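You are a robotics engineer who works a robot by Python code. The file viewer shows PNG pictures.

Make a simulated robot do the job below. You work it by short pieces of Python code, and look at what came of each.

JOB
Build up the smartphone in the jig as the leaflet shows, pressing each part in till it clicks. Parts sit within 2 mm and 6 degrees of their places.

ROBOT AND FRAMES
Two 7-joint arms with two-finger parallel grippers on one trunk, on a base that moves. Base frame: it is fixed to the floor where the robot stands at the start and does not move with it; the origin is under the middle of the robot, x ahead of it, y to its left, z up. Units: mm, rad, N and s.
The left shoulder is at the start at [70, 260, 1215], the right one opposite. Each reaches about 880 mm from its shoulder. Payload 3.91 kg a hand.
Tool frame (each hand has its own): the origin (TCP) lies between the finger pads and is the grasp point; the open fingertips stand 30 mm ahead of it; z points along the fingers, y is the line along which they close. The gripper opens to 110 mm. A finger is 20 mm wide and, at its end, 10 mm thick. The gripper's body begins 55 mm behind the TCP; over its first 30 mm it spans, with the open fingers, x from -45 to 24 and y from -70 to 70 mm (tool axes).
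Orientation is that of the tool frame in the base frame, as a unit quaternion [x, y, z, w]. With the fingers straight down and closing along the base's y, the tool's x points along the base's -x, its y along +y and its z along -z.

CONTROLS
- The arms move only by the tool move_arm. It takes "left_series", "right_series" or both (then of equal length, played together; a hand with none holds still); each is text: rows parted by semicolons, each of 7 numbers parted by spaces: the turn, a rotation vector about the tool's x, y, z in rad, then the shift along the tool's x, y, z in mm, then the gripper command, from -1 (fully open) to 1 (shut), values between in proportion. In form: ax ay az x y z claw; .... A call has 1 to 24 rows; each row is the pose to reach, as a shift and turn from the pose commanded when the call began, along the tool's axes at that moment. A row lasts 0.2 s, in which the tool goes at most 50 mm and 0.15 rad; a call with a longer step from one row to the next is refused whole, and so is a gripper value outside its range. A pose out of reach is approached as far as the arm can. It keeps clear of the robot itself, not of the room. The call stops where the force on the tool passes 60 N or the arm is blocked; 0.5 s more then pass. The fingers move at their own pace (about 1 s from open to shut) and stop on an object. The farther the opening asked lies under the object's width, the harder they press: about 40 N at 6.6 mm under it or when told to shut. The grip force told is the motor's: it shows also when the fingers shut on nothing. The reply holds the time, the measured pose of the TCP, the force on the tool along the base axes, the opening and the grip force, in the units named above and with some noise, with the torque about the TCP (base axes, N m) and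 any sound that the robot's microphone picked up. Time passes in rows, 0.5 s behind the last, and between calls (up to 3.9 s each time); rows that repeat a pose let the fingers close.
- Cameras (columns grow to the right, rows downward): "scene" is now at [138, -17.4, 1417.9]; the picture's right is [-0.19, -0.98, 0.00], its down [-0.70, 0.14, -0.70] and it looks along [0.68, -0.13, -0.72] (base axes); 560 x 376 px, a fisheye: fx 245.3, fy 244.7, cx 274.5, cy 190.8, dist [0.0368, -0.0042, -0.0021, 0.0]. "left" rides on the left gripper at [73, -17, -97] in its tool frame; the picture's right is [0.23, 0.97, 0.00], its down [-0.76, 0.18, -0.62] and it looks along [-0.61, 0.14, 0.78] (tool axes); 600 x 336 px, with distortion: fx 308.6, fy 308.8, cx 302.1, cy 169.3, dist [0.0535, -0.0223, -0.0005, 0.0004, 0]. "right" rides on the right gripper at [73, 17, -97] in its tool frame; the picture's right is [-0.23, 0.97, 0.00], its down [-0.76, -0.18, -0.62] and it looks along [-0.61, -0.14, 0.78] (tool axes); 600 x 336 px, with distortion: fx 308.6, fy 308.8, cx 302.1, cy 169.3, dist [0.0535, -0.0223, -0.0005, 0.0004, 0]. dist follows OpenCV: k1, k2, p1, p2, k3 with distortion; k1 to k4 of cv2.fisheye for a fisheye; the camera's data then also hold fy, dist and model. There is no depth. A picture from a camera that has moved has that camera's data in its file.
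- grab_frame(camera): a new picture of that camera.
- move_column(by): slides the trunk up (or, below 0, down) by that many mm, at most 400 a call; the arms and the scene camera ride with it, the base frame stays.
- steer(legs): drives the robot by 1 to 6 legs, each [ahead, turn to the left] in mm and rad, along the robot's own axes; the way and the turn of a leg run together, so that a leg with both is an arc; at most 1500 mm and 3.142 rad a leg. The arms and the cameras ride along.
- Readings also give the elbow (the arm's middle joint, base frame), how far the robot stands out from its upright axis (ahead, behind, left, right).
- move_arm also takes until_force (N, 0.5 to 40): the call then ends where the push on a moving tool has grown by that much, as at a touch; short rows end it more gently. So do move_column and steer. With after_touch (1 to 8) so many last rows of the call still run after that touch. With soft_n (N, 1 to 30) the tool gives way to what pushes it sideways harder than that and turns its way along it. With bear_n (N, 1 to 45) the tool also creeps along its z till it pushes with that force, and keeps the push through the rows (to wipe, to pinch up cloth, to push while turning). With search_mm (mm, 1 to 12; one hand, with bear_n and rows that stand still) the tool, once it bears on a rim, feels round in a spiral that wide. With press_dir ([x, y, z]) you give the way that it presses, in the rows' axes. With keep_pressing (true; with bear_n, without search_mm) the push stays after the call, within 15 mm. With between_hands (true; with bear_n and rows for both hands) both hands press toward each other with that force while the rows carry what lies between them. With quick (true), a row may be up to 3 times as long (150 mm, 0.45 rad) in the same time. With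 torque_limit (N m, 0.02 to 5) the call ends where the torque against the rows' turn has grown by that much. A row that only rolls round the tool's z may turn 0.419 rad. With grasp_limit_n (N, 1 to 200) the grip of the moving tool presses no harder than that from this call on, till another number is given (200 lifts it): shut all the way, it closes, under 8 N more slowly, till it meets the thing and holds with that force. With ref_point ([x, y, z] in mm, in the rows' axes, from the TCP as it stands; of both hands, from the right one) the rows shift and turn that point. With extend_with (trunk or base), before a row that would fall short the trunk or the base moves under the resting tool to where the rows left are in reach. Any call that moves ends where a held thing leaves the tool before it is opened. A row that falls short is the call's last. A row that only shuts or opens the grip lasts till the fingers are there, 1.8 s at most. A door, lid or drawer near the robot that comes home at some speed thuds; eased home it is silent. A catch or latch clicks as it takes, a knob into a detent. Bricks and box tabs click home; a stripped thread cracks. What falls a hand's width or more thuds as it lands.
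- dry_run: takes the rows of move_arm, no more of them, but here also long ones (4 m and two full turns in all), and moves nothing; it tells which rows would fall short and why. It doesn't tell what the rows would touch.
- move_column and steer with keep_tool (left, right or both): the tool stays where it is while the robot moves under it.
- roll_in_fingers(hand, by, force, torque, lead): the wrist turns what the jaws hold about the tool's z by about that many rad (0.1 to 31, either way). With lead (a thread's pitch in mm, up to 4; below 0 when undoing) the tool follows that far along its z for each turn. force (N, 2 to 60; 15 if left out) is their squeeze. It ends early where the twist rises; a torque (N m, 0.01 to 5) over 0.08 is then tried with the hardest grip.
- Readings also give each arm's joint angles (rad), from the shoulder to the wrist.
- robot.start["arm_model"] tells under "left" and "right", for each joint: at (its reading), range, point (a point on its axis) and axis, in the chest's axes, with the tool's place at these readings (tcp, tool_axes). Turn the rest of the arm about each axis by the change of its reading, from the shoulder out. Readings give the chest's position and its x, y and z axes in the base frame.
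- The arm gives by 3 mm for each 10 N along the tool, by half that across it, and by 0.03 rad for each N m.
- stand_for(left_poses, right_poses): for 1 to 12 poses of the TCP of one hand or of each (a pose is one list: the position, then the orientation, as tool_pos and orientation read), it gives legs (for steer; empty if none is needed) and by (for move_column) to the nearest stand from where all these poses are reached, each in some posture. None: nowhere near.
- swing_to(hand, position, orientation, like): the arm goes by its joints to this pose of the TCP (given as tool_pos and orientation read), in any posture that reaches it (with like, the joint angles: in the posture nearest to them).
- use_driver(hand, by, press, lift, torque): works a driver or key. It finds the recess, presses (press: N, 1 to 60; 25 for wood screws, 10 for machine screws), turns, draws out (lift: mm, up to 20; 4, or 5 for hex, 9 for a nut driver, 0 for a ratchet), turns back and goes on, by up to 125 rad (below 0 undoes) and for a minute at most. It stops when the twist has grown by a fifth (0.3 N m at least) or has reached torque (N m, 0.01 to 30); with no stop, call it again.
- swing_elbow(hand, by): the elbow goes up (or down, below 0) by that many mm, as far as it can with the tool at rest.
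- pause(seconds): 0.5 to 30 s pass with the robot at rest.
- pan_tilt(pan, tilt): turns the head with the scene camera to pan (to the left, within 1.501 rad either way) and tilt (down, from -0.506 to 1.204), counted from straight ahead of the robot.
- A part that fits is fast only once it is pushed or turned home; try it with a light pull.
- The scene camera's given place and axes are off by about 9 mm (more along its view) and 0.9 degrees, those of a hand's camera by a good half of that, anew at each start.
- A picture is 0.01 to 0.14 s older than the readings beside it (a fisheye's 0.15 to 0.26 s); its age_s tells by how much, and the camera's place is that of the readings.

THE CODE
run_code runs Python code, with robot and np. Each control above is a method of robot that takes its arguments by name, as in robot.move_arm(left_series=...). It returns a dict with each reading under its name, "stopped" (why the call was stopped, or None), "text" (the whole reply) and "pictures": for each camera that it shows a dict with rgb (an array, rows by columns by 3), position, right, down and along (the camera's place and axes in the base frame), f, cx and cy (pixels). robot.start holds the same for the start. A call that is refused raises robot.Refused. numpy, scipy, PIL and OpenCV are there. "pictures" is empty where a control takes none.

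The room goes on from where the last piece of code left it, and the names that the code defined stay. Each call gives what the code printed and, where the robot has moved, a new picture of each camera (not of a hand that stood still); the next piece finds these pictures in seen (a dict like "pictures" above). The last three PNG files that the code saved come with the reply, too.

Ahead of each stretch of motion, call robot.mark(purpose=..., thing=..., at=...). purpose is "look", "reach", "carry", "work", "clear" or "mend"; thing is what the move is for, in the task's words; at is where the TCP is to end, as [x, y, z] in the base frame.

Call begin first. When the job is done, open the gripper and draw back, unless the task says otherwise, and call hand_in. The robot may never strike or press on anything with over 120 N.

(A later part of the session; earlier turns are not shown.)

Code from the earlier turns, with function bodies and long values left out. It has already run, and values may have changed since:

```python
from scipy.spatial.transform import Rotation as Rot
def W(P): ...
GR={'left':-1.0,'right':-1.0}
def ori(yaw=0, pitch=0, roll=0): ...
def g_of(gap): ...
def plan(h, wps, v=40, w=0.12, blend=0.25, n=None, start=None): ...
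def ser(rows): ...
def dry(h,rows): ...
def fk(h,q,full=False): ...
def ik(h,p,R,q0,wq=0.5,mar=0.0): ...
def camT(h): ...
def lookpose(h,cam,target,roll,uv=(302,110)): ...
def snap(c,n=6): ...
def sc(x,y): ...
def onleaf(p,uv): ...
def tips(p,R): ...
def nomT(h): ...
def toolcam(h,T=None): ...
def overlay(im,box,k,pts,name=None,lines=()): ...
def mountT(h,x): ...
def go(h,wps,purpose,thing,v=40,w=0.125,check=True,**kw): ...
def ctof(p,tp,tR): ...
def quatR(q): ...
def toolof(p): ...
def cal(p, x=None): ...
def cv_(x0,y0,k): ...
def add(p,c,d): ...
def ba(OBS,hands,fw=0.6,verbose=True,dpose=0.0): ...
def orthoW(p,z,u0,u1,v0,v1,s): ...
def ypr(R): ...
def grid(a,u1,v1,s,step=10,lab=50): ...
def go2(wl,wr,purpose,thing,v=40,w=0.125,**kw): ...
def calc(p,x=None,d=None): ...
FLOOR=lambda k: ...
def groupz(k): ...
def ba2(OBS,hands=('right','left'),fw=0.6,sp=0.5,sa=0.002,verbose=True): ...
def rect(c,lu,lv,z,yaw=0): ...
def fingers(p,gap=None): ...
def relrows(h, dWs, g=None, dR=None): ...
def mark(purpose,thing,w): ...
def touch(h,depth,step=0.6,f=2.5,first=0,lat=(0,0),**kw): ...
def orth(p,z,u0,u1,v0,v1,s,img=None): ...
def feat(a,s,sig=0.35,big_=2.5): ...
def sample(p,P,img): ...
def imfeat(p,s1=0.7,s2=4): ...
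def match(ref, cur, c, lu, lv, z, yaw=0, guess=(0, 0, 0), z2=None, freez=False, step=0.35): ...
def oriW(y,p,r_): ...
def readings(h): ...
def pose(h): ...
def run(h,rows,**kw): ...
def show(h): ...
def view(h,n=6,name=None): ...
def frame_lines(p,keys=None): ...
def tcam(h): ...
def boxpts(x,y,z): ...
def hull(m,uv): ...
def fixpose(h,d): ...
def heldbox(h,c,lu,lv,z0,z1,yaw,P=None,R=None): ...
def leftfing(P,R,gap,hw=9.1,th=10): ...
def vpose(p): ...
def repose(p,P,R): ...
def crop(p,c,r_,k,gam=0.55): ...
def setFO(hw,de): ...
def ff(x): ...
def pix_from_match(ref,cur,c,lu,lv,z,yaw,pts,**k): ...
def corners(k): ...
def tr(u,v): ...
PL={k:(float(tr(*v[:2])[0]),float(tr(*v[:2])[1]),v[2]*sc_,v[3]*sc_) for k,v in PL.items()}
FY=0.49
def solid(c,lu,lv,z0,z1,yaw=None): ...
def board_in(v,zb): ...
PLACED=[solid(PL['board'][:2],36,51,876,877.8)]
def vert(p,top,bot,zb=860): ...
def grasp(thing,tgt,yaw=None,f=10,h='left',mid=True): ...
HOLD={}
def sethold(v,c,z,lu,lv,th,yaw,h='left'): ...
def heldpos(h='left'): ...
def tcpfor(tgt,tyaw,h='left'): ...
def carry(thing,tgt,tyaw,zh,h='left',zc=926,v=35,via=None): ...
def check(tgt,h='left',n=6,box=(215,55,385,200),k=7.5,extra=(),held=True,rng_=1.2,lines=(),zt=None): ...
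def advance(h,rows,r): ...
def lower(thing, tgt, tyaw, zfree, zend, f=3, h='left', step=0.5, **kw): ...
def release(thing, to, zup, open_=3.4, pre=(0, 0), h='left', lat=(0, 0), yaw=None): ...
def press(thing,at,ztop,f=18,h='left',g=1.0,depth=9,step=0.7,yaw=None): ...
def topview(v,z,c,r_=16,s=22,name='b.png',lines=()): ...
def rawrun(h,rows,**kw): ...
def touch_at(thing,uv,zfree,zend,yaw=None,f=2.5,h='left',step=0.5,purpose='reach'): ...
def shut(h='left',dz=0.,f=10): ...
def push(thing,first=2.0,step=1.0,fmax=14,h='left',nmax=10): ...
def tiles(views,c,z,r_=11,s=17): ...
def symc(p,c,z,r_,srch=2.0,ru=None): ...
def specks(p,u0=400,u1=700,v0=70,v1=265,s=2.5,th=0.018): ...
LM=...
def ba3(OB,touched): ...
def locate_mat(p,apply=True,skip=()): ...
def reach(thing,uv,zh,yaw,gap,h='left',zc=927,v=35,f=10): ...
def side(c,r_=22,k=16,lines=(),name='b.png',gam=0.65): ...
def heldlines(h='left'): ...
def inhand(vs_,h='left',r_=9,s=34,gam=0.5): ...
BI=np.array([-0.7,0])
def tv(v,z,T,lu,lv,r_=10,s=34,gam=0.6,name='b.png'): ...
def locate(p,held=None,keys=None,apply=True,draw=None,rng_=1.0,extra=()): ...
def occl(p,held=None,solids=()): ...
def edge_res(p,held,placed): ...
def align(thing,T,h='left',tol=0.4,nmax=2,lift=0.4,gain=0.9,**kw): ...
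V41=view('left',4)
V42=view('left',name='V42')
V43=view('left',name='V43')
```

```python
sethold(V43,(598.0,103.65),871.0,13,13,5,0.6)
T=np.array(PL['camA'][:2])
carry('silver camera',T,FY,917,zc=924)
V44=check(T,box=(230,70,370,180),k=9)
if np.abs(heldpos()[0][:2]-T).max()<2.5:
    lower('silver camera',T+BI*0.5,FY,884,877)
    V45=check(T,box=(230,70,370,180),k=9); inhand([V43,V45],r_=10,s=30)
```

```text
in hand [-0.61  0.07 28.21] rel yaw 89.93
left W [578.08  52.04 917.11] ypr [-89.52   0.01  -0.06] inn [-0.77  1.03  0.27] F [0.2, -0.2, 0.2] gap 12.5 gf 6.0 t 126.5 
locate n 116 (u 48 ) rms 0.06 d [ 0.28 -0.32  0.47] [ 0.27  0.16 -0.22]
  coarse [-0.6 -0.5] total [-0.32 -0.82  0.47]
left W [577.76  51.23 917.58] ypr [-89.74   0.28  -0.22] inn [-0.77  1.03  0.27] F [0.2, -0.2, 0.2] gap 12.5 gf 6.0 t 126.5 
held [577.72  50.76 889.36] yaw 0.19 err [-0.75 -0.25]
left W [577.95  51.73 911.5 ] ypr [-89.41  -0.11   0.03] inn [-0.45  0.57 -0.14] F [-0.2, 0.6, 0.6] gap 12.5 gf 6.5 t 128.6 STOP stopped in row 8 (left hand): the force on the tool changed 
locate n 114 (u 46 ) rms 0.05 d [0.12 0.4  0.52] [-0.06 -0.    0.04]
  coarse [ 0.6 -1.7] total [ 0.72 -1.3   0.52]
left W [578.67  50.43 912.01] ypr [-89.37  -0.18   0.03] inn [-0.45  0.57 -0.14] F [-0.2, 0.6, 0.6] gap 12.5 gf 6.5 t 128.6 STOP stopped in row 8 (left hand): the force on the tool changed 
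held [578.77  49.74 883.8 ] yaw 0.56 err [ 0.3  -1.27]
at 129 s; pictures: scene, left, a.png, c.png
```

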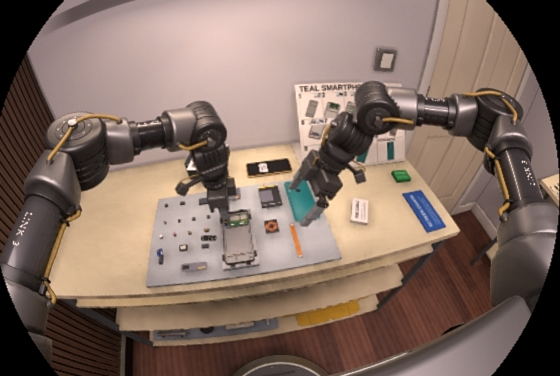

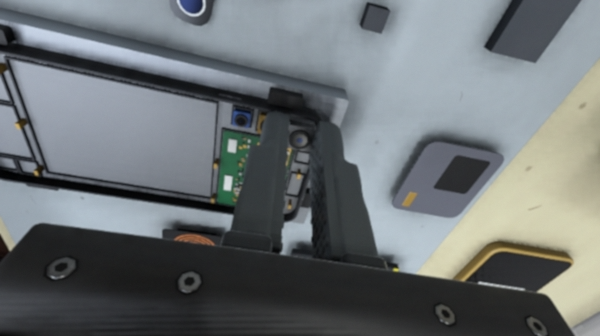

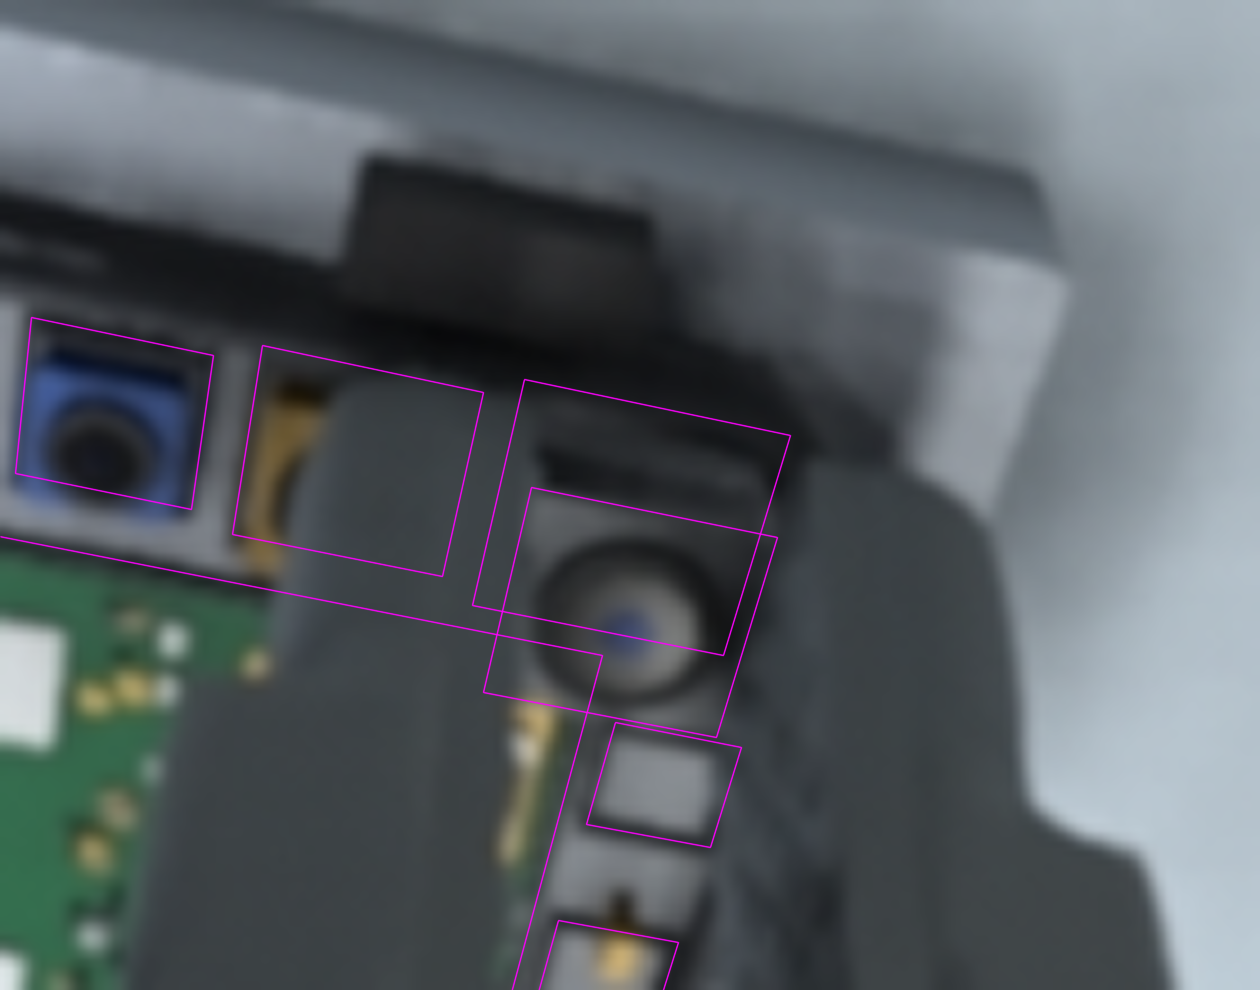

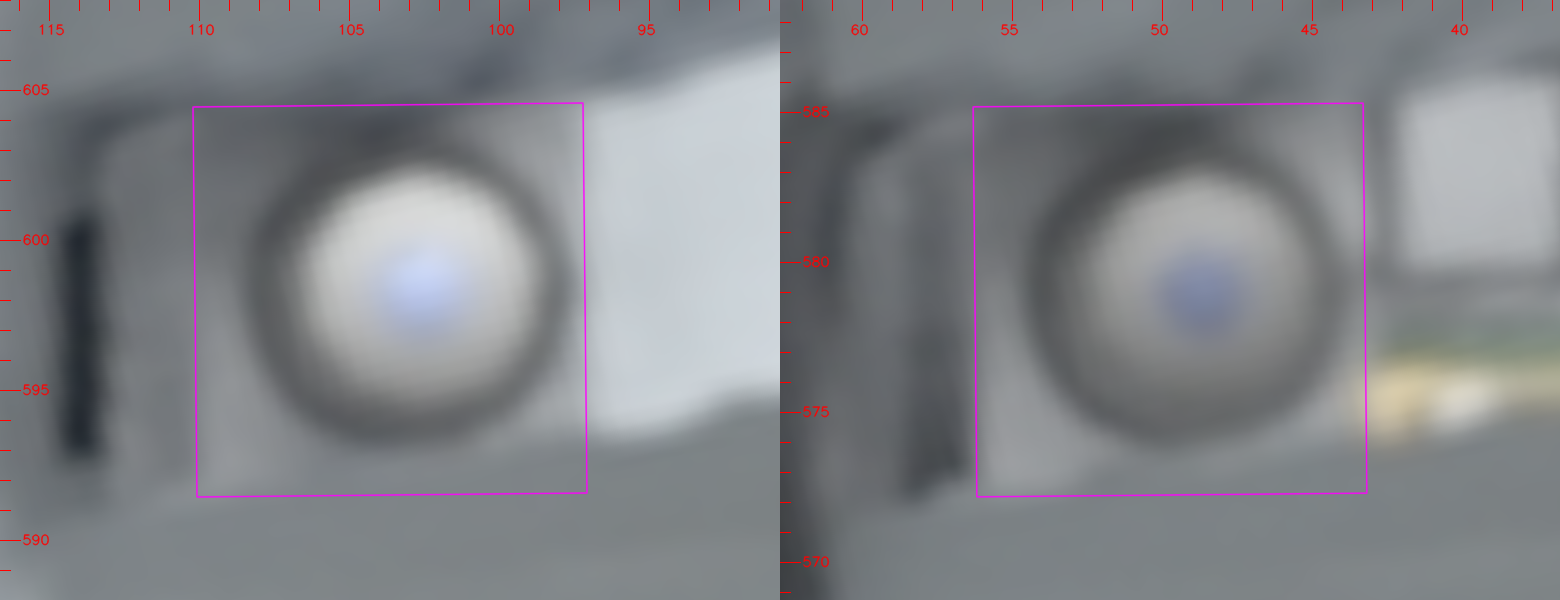

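```python
def lower(thing,tgt,tyaw,zfree,zend,f=3,h='left',step=0.5,**kw):
    hp,hy=heldpos(h); P,R=pose(h); z0=W(P)[2]-30; dy=(tyaw-hy+180)%360-180
    if abs(dy)<0.7: dy=0
    rv=np.array([0,0,np.radians(dy)]); o=Rot.from_rotvec(rv).apply(hp-W(P)); lat=np.array(tgt[:2])-o[:2]-W(P)[:2]
    zs=list(np.linspace(z0,zfree,max(2,int(np.ceil((z0-zfree)/4))+1))[1:]); zs+=list(np.arange(zfree-step,zend-1e-6,-step)); zs=zs[:24]
    mark('carry',thing,[*(W(P)[:2]+lat),zend+33])
    r=run(h,relrows(h,[[lat[0],lat[1],z-z0] for z in zs],dR=[rv]*len(zs)),until_force=f,**kw); show(h); return r
align('silver camera',T,box=(230,70,370,180),k=9,lift=0.3)
if np.abs(heldpos()[0][:2]-T).max()<0.6:
    release('silver camera',(579,46.5),888,open_=4.5)
    PLACED.append(solid(T,13.3,13.3,876,882.6))
    V46=check(T,held=False,box=(230,60,370,170),k=9); tv(V46,881.2,T,13,13,r_=12,s=28)
```

```text
locate n 114 (u 46 ) rms 0.05 d [-0.09 -0.25 -0.05] [ 0.02 -0.    0.01]
  coarse [-0.1 -0.4] total [-0.19 -0.65 -0.05]
left W [578.2   51.2  912.07] ypr [-89.32  -0.23   0.06] inn [-0.05  1.55 -1.09] F [-0.2, -1.8, -0.6] gap 12.5 gf 6.1 t 129.1 
held [578.31  50.48 883.86] yaw 0.61 err [-0.16 -0.53]
locate n 114 (u 46 ) rms 0.05 d [ 0.05 -0.19  0.09] [ 0.04  0.02 -0.03]
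  coarse [-0.   0.4] total [0.05 0.21 0.09]
left W [578.32  52.08 912.04] ypr [-89.34  -0.26   0.05] inn [-0.46  1.13 -0.76] F [-0.5, 0.3, 1.3] gap 12.5 gf 6.4 t 129.9 
held [578.42  51.34 883.83] yaw 0.59 err [-0.05  0.33]
left W [578.87  46.76 918.05] ypr [-89.34  -0.31   0.07] inn [-0.64  1.3   0.26] F [-0.1, 0.1, -0.7] gap 16.5 gf 0.1 t 131.6 
locate n 119 (u 47 ) rms 0.06 d [-0.04  0.09  0.34] [-0.01  0.02 -0.01]
  coarse [-0.3 -0.3] total [-0.34 -0.21  0.34]
left W [578.54  46.54 918.39] ypr [-89.34  -0.32   0.05] inn [-0.64  1.3   0.26] F [-0.1, 0.1, -0.7] gap 16.5 gf 0.1 t 131.6
at 132 s; pictures: scene, left, a.png, b.png
```

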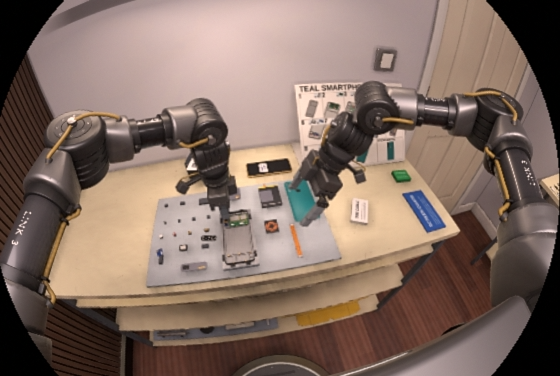

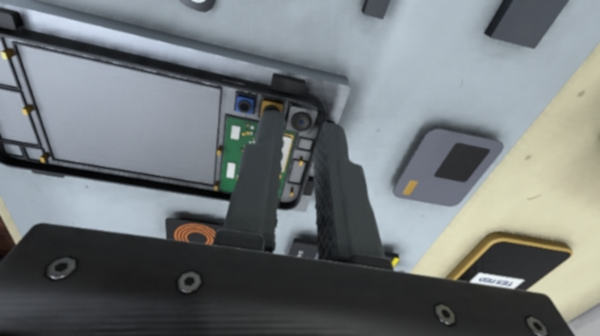

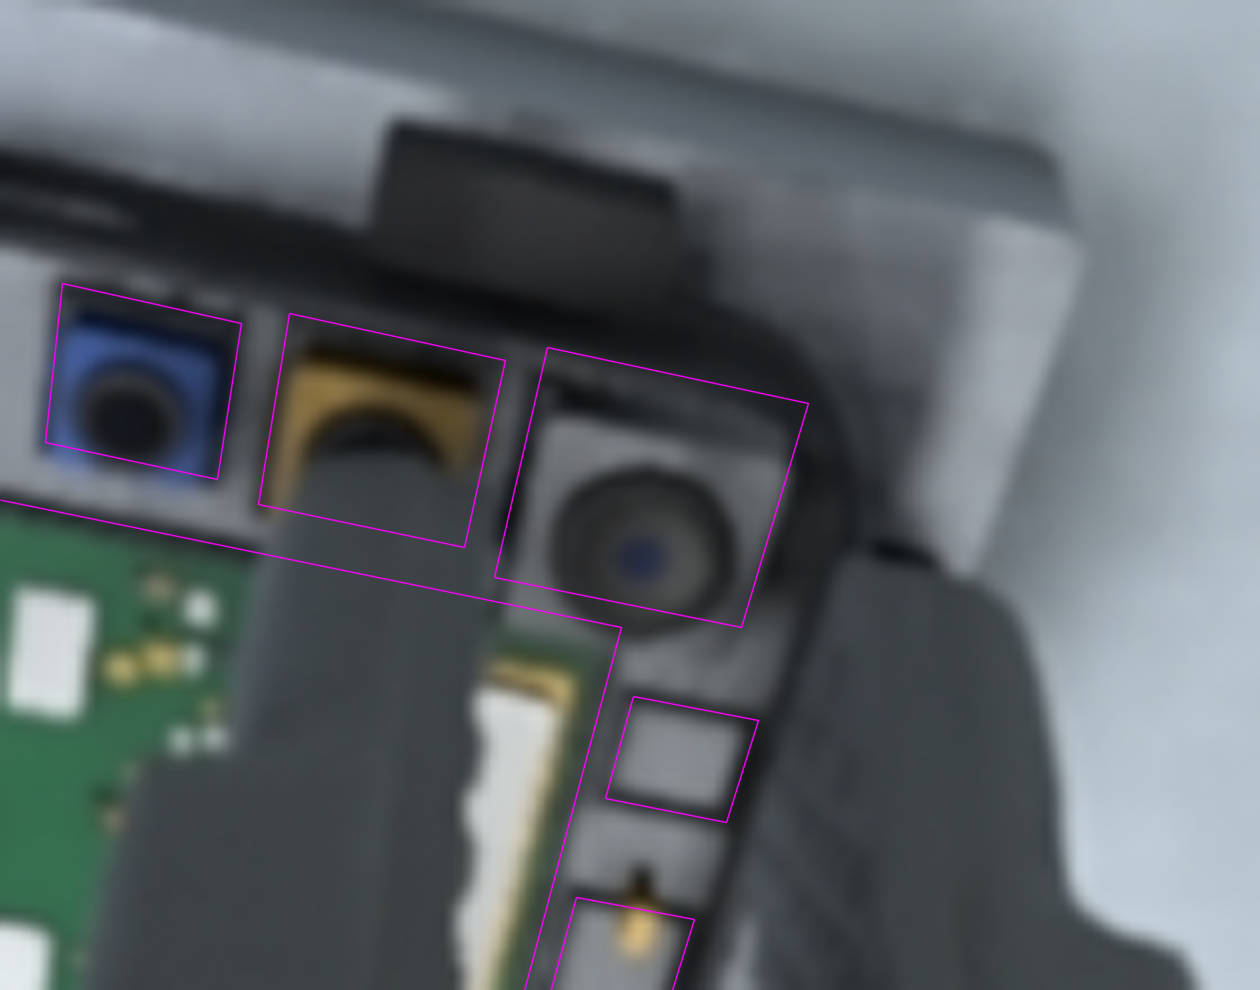

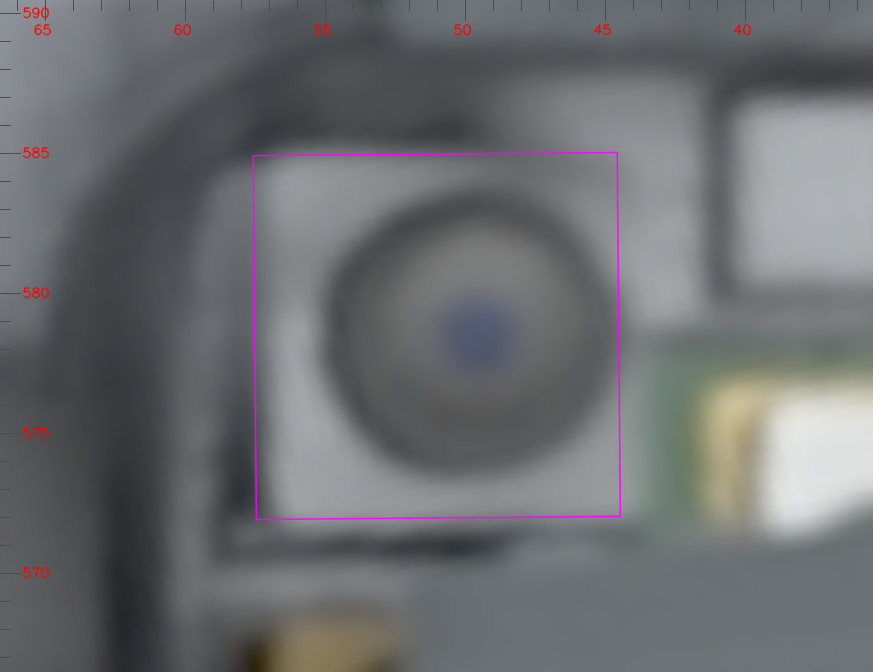

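```python
r2=press('silver camera',(575.3,45),881.8,f=11,depth=10,step=0.6)
V47=view('left',4); locate(V47,None,apply=False); print(W(vpose(V47)[0]))
```

```text
>> heard: snap
left W [575.33  45.08 910.61] ypr [-89.34  -0.32   0.05] inn [0.15 0.35 1.25] F [0.8, -0.8, 1.5] gap 0.0 gf 14.6 t 136.1 STOP stopped in row 17 (left hand): the force on the tool changed
locate n 113 (u 47 ) rms 0.05 d [0.35 0.55 1.04] [ 0.05  0.01 -0.03]
  coarse [-0.1 -0.6] total [ 0.25 -0.05  1.04]
[575.58  45.03 911.65]
at 136 s; pictures: scene, left
```

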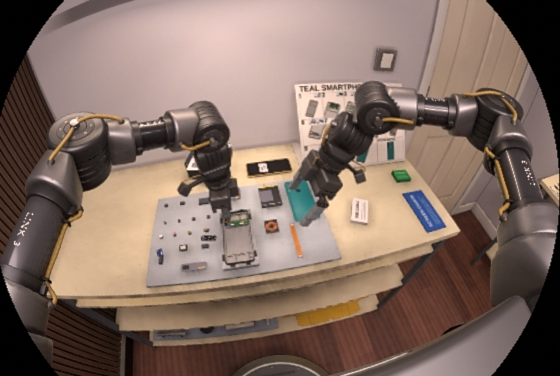

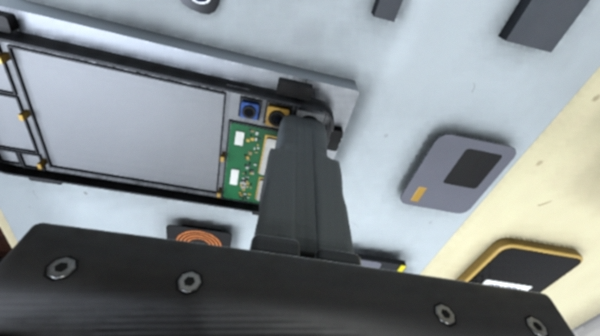

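```python
fixpose('left',V47['d']*np.array([.5,.5,1,0,0,0]))
reach('earpiece',(547.8,108.9),906,-89.6,14,zc=924)
V48=view('left',name='V48'); locate_mat(V48); show('left')
tv(V48,869.6,(547.8,108.9),5.8,15.6,r_=11,s=30);
tv(V46,880.2,PL['camC'][:2],8.2,8.2,name='a.png');
```

```text
left W [547.06 109.22 905.02] ypr [-89.67  -0.02   0.12] inn [-1.71  0.74 -2.25] F [0.0, -1.2, -0.2] gap 14.0 gf 0.0 t 137.4 
mat fix: dust 3 marks 3 rms 0.12 d [-0.49  0.34 -0.57] [ 0.01 -0.04 -0.1 ] sd [0.12 0.14 0.24]
left W [546.57 109.56 904.45] ypr [-89.77  -0.01   0.16] inn [-1.71  0.74 -2.25] F [0.0, -1.2, -0.2] gap 14.0 gf 0.0 t 137.4
at 137 s; pictures: scene, left, b.png, a.png
```

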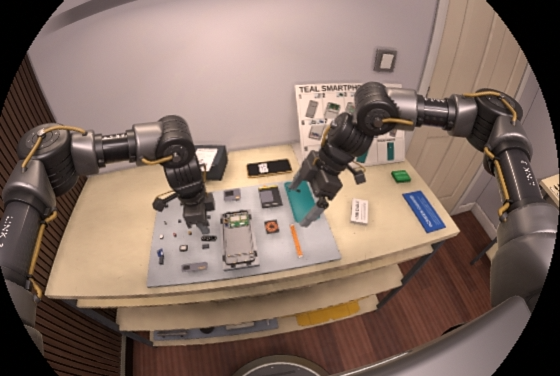

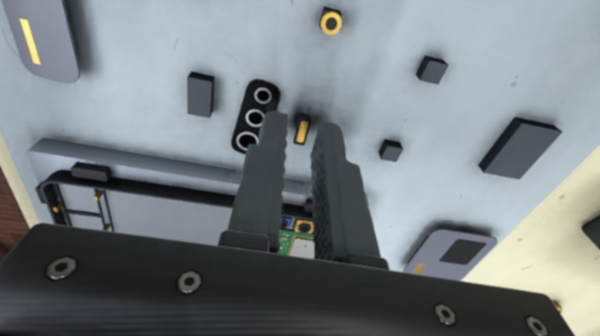

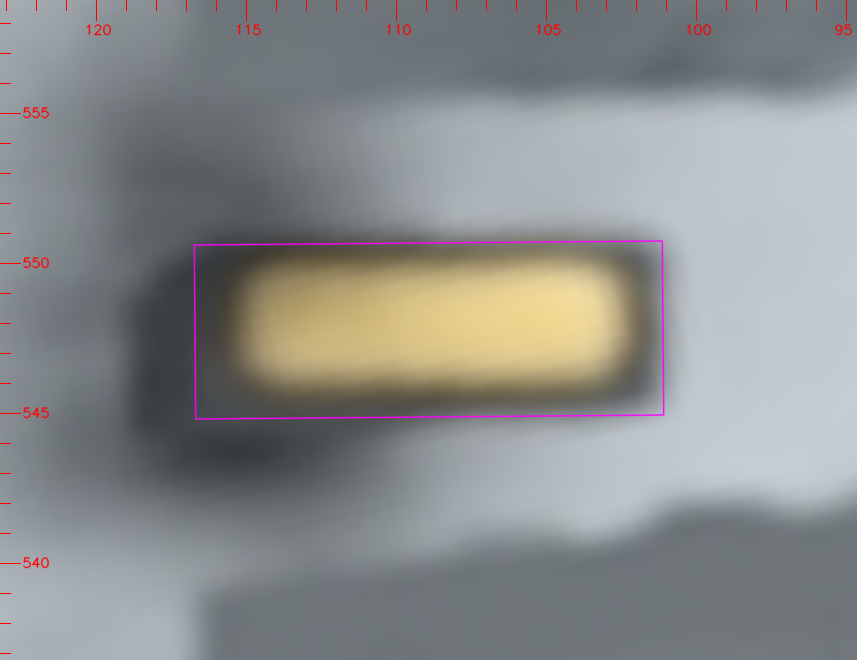

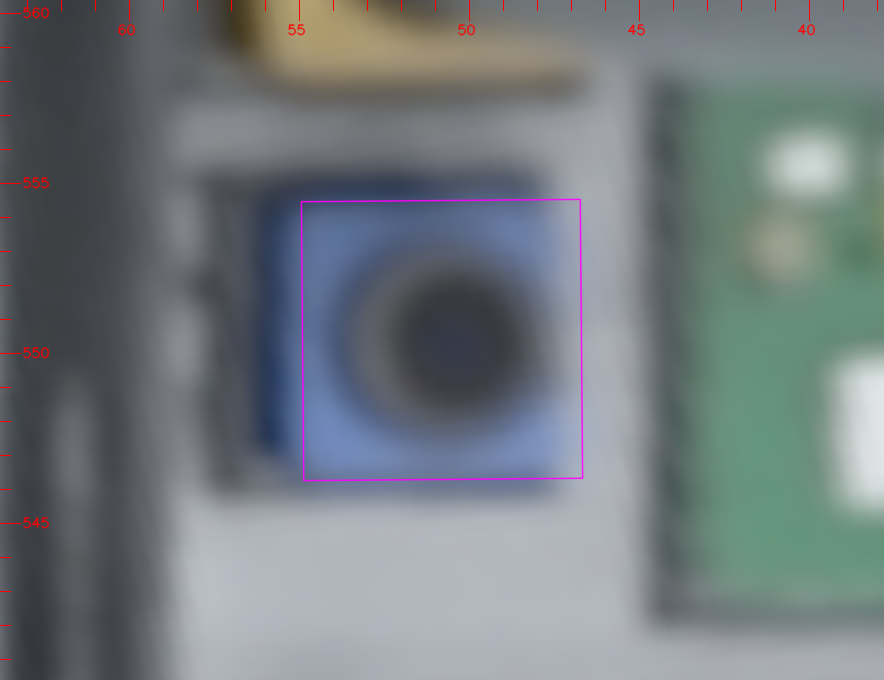

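```python
def grasp(thing,tgt,yaw=None,f=7,h='left',gap=None):
    P,R=pose(h); d=np.array(tgt,float)-W(P); g0=GR[h]; dy=0 if yaw is None else (yaw-ypr(R)[0]+180)%360-180
    rv=np.array([0,0,np.radians(dy if abs(dy)>0.7 else 0)])
    k=[np.r_[d[:2],d[2]*0.5],np.r_[d[:2],d[2]*0.88],d,d,d]
    mark('reach',thing,tgt)
    r=run(h,relrows(h,k,g=[g0]*4+[1.0 if gap is None else g_of(gap)],dR=[rv]*5),grasp_limit_n=f); show(h); return r
LM.pop('ear',None)
grasp('earpiece',[547.7,108.8,898.0],gap=4.2)
V49=view('left',name='V49'); locate_mat(V49); show('left')
tv(V49,869.7,(547.9,108.8),5.8,15.6,r_=11,s=30);
```

```text
left W [547.98 108.98 898.09] ypr [-89.78  -0.01   0.18] inn [1.09 0.71 0.35] F [-0.4, -0.1, 0.8] gap 4.6 gf 31.8 t 139.4 
mat fix: dust 4 marks 4 rms 0.13 d [0.65 0.35 0.47] [ 0.02 -0.01  0.03] sd [0.1  0.12 0.19]
left W [548.63 109.33 898.56] ypr [-89.76   0.01   0.19] inn [1.09 0.71 0.35] F [-0.4, -0.1, 0.8] gap 4.6 gf 31.8 t 139.4
at 139 s; pictures: scene, left, b.png
```

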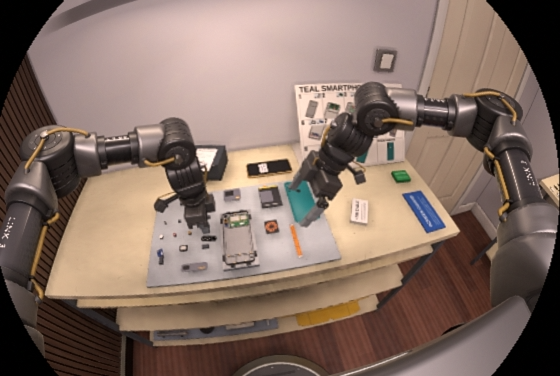

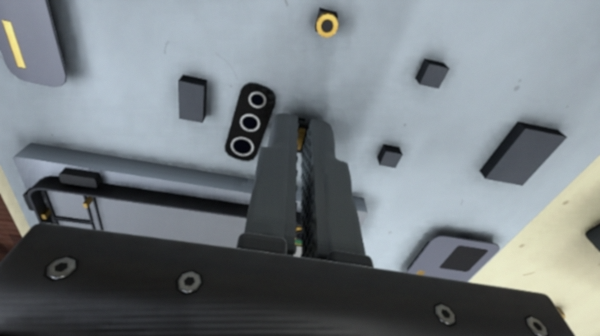

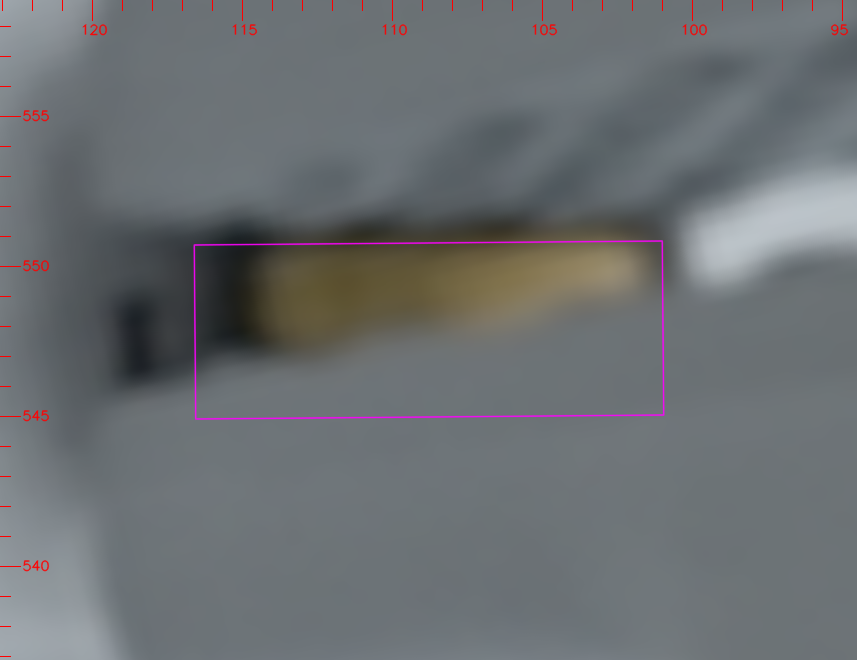

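```python
sethold(V49,(548.75,108.4),870.2,5.8,15.6,3.6,0.3)
T=np.array(PL['ear'][:2])
carry('earpiece',T,FY,917,zc=925)
V50=check(T,box=(230,70,370,180),k=9)
inhand([V49,V50],r_=10,s=30); R7=side([*T,887],r_=18,k=22,lines=heldlines(),gam=0.5)
```

```text
in hand [-0.94  0.02 28.36] rel yaw 90.06
left W [584.49  15.48 916.53] ypr [-89.43  -0.03   0.07] inn [-0.34  1.1  -0.86] F [0.0, 0.5, -0.2] gap 5.7 gf 7.0 t 141.1 
locate n 73 (u 25 ) rms 0.10 d [0.13 0.16 0.24] [-0.05 -0.08  0.25]
  coarse [ 0.5 -1.2] total [ 0.63 -1.04  0.24]
left W [585.11  14.45 916.77] ypr [-89.18  -0.08   0.15] inn [-0.34  1.1  -0.86] F [0.0, 0.5, -0.2] gap 5.7 gf 7.0 t 141.1 
held [585.22  13.47 888.41] yaw 0.87 err [ 0.52 -0.47]
at 141 s; pictures: scene, left, a.png, c.png, b.png
```

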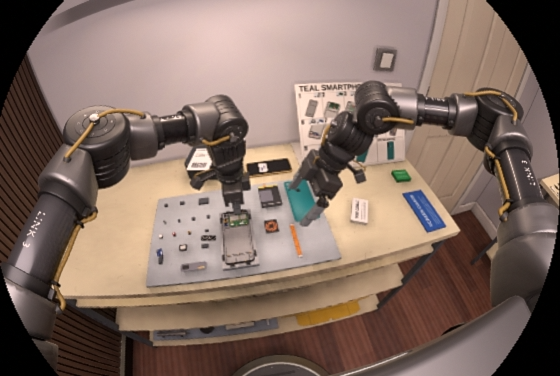

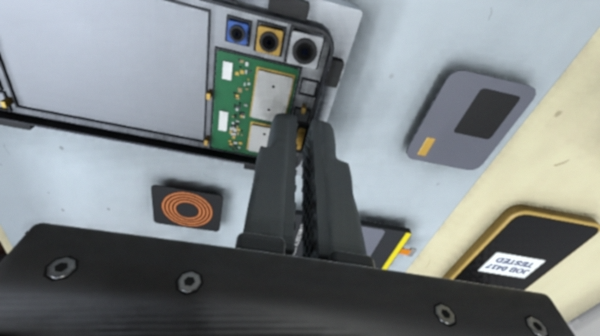

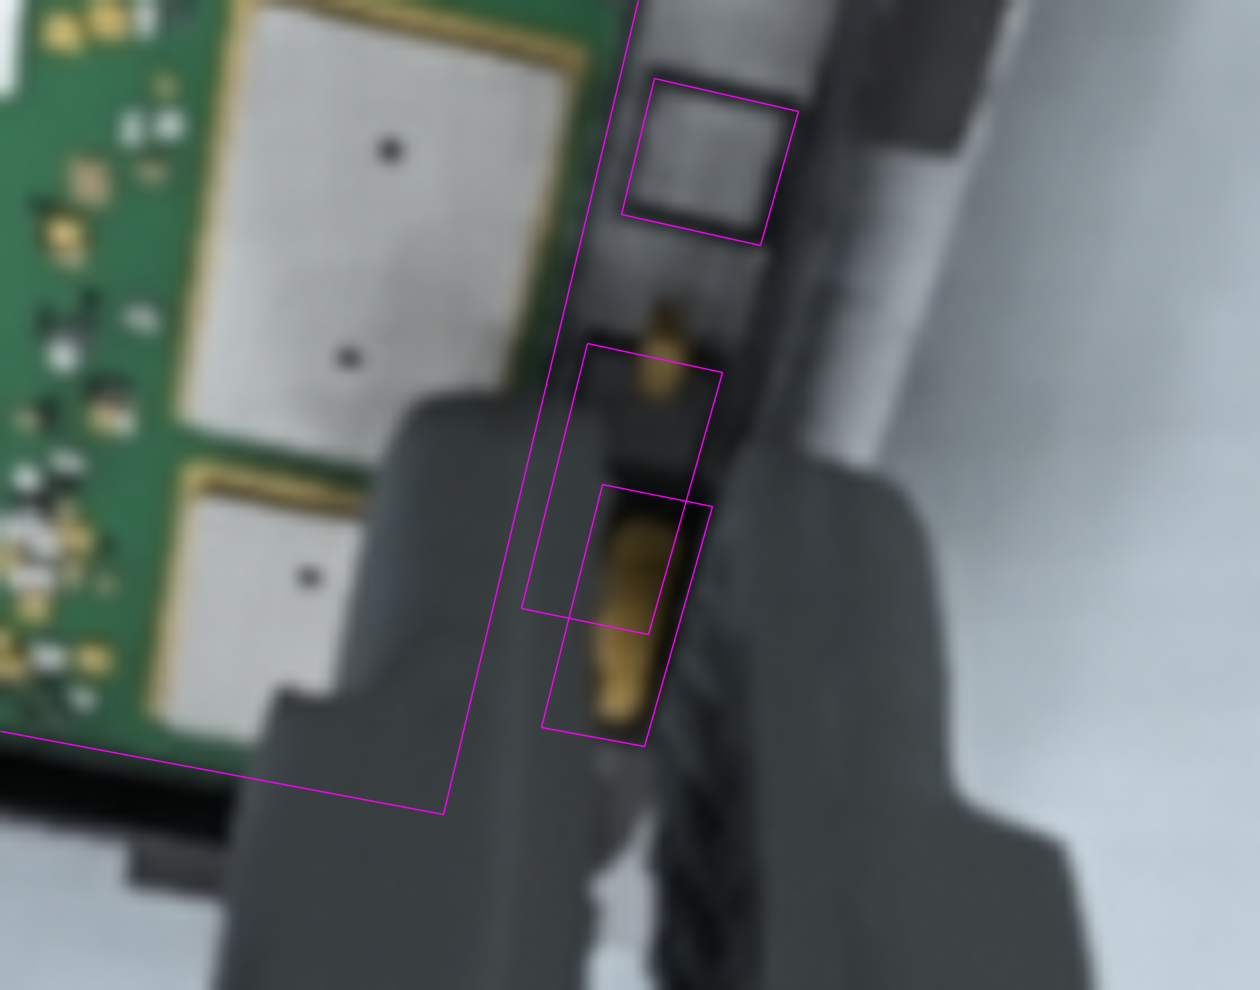

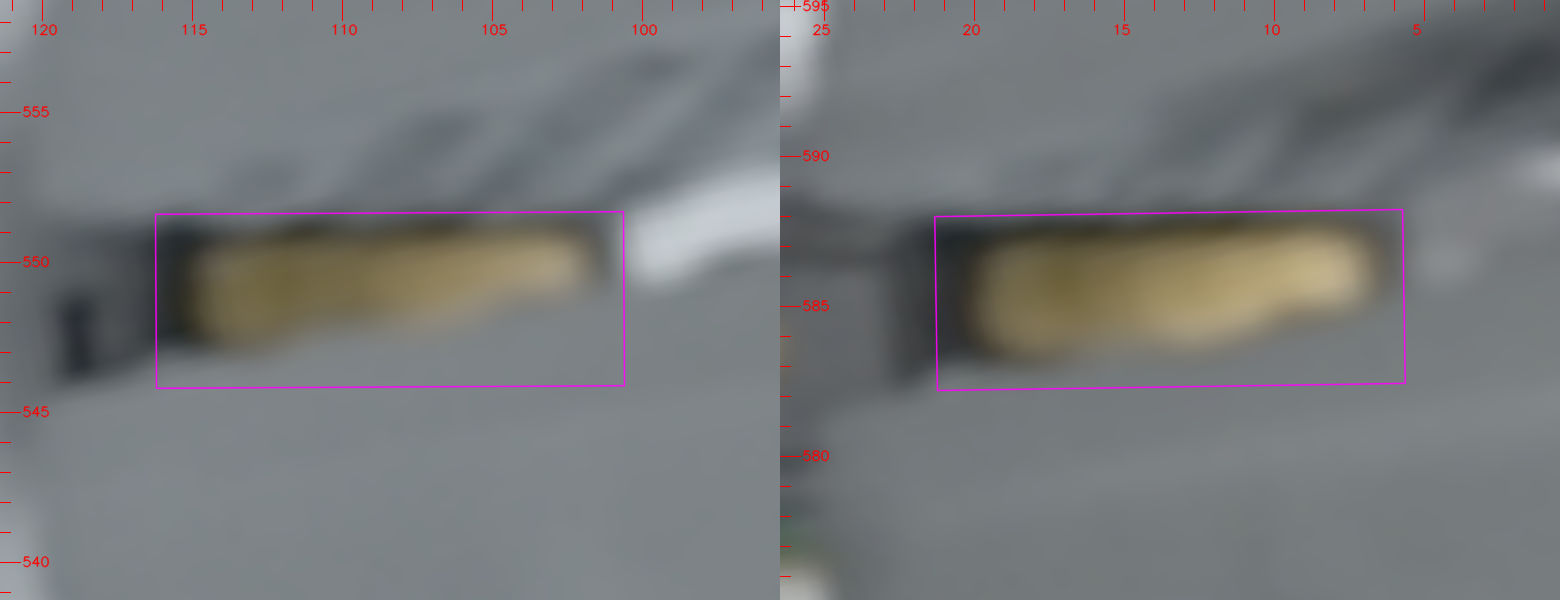

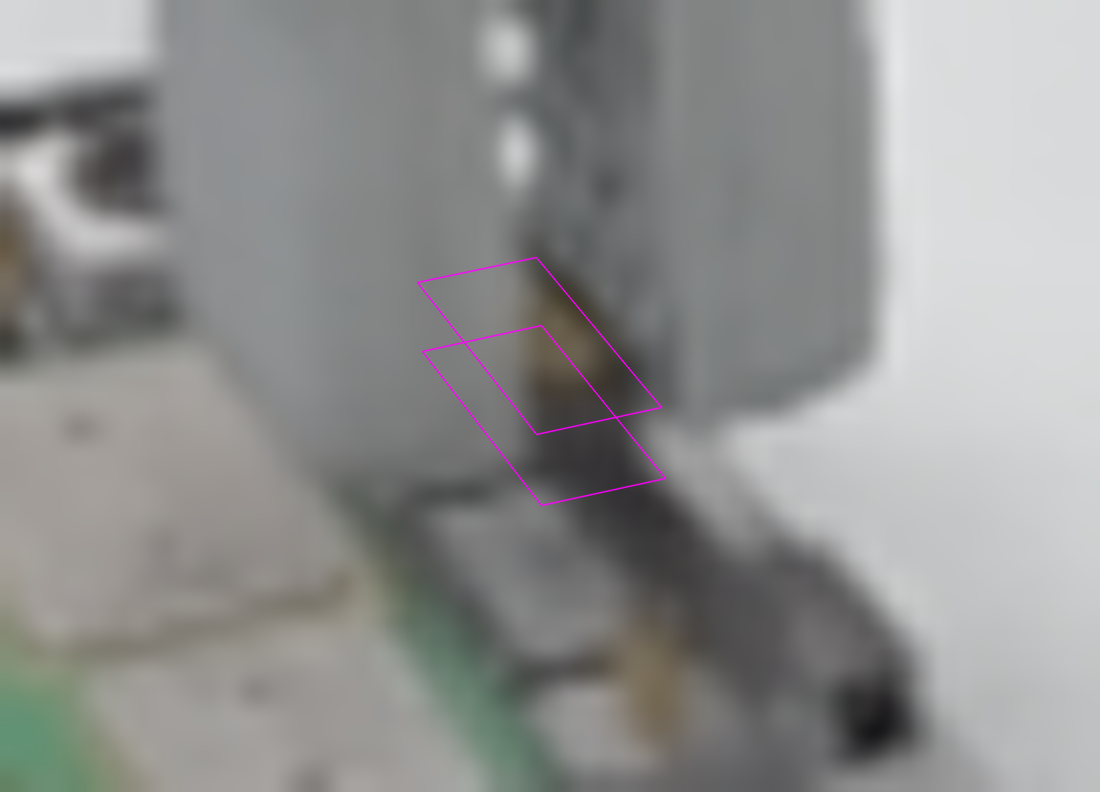

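```python
HOLD['left']['c']=HOLD['left']['c']+np.array([0.25,0,-0.45])
lower('earpiece',T+BI*0.5,FY,884,877)
V51=check(T,box=(230,70,370,180),k=9)
align('earpiece',T,box=(230,70,370,180),k=9,lift=0.3,tol=0.3,gain=0.8)
```

```text
left W [584.22  14.73 911.17] ypr [-89.19  -0.07   0.16] inn [-0.14  0.36 -0.27] F [-0.4, -0.2, 0.9] gap 5.7 gf 6.8 t 143.2 STOP stopped in row 8 (left hand): the force on the tool changed 
locate n 79 (u 25 ) rms 0.10 d [0.15 0.25 0.9 ] [-0.02 -0.04  0.  ]
  coarse [0.2 0.3] total [0.35 0.55 0.9 ]
left W [584.57  15.29 912.08] ypr [-89.18  -0.09   0.19] inn [-0.14  0.36 -0.27] F [-0.4, -0.2, 0.9] gap 5.7 gf 6.8 t 143.2 STOP stopped in row 8 (left hand): the force on the tool changed 
held [584.69  14.56 884.17] yaw 0.87 err [-0.01  0.62]
locate n 74 (u 21 ) rms 0.10 d [0.07 0.08 0.37] [-0.03 -0.03  0.03]
  coarse [-0.   0.2] total [0.07 0.28 0.37]
left W [584.64  15.24 912.61] ypr [-89.17  -0.12   0.21] inn [-0.02  0.97 -0.79] F [-0.5, -0.2, -0.6] gap 5.7 gf 7.0 t 143.7 
held [584.77  14.5  884.71] yaw 0.89 err [0.07 0.56]
locate n 70 (u 24 ) rms 0.09 d [ 0.13 -0.01  0.36] [-0.01 -0.03 -0.01]
  coarse [ 0.1 -0.6] total [ 0.23 -0.61  0.36]
left W [584.79  14.13 912.88] ypr [-89.18  -0.12   0.23] inn [-0.12 -0.33 -0.57] F [-0.4, -0.2, -0.2] gap 5.7 gf 6.7 t 144.3 
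held [584.93  13.39 884.97] yaw 0.88 err [ 0.23 -0.55]
at 144 s; pictures: scene, left, a.png
```

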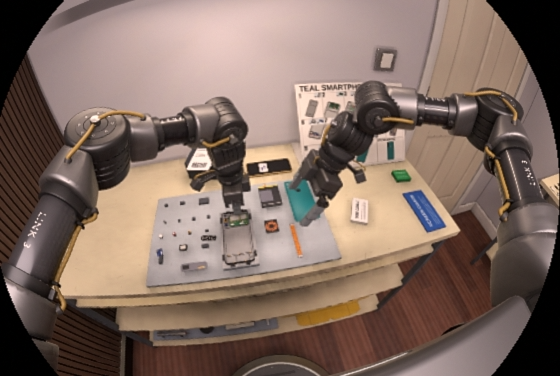

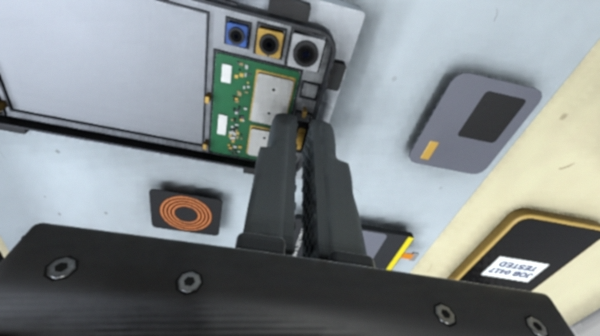

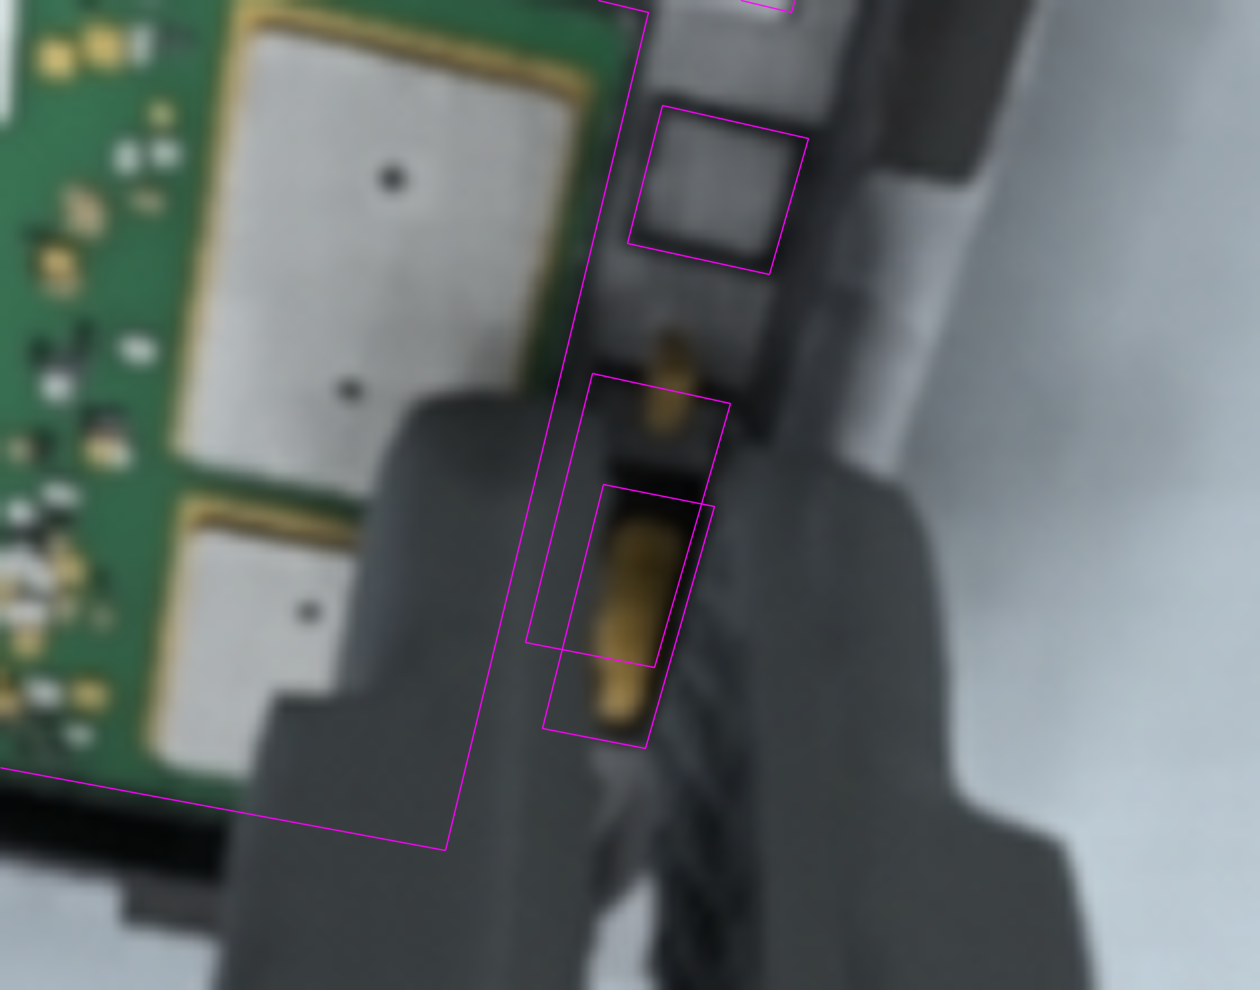

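```python
mark('carry','earpiece',[584.6,14.7,911.9])
run('left',relrows('left',[[-.1,.3,-.6],[-.15,.5,-1.1]])); V52=check(T,n=4,box=(230,70,370,180),k=9)
if np.abs(heldpos()[0][:2]-T).max()<0.6:
    release('earpiece',(580,12.5),890,open_=5)
    PLACED.append(solid(T,6,15.8,876,880))
    V53=check(T,held=False,box=(240,60,380,170),k=9); tv(V53,879.4,T,5.8,15.6,r_=11,s=30)
```

```text
locate n 77 (u 25 ) rms 0.12 d [-0.04  0.08  0.5 ] [-0.03 -0.03 -0.  ]
  coarse [-0.4 -0.3] total [-0.44 -0.22  0.5 ]
left W [584.    14.41 912.24] ypr [-89.21  -0.15   0.24] inn [-1.17  0.04 -0.22] F [-1.3, -0.8, 2.0] gap 5.7 gf 6.5 t 144.9 
held [584.15  13.65 884.34] yaw 0.85 err [-0.55 -0.29]
left W [580.1   12.49 919.86] ypr [-89.22  -0.13   0.23] inn [ 0.49 -0.05 -0.69] F [-0.3, 0.4, 0.4] gap 10.8 gf 0.0 t 146.7 
locate n 86 (u 35 ) rms 0.13 d [-0.05 -0.04  0.01] [-0.05 -0.18  0.12]
  coarse [0.4 0.3] total [0.35 0.26 0.01]
left W [580.45  12.75 919.87] ypr [-89.1   -0.18   0.41] inn [ 0.49 -0.05 -0.69] F [-0.3, 0.4, 0.4] gap 10.8 gf 0.0 t 146.7
at 147 s; pictures: scene, left, a.png, b.png
```

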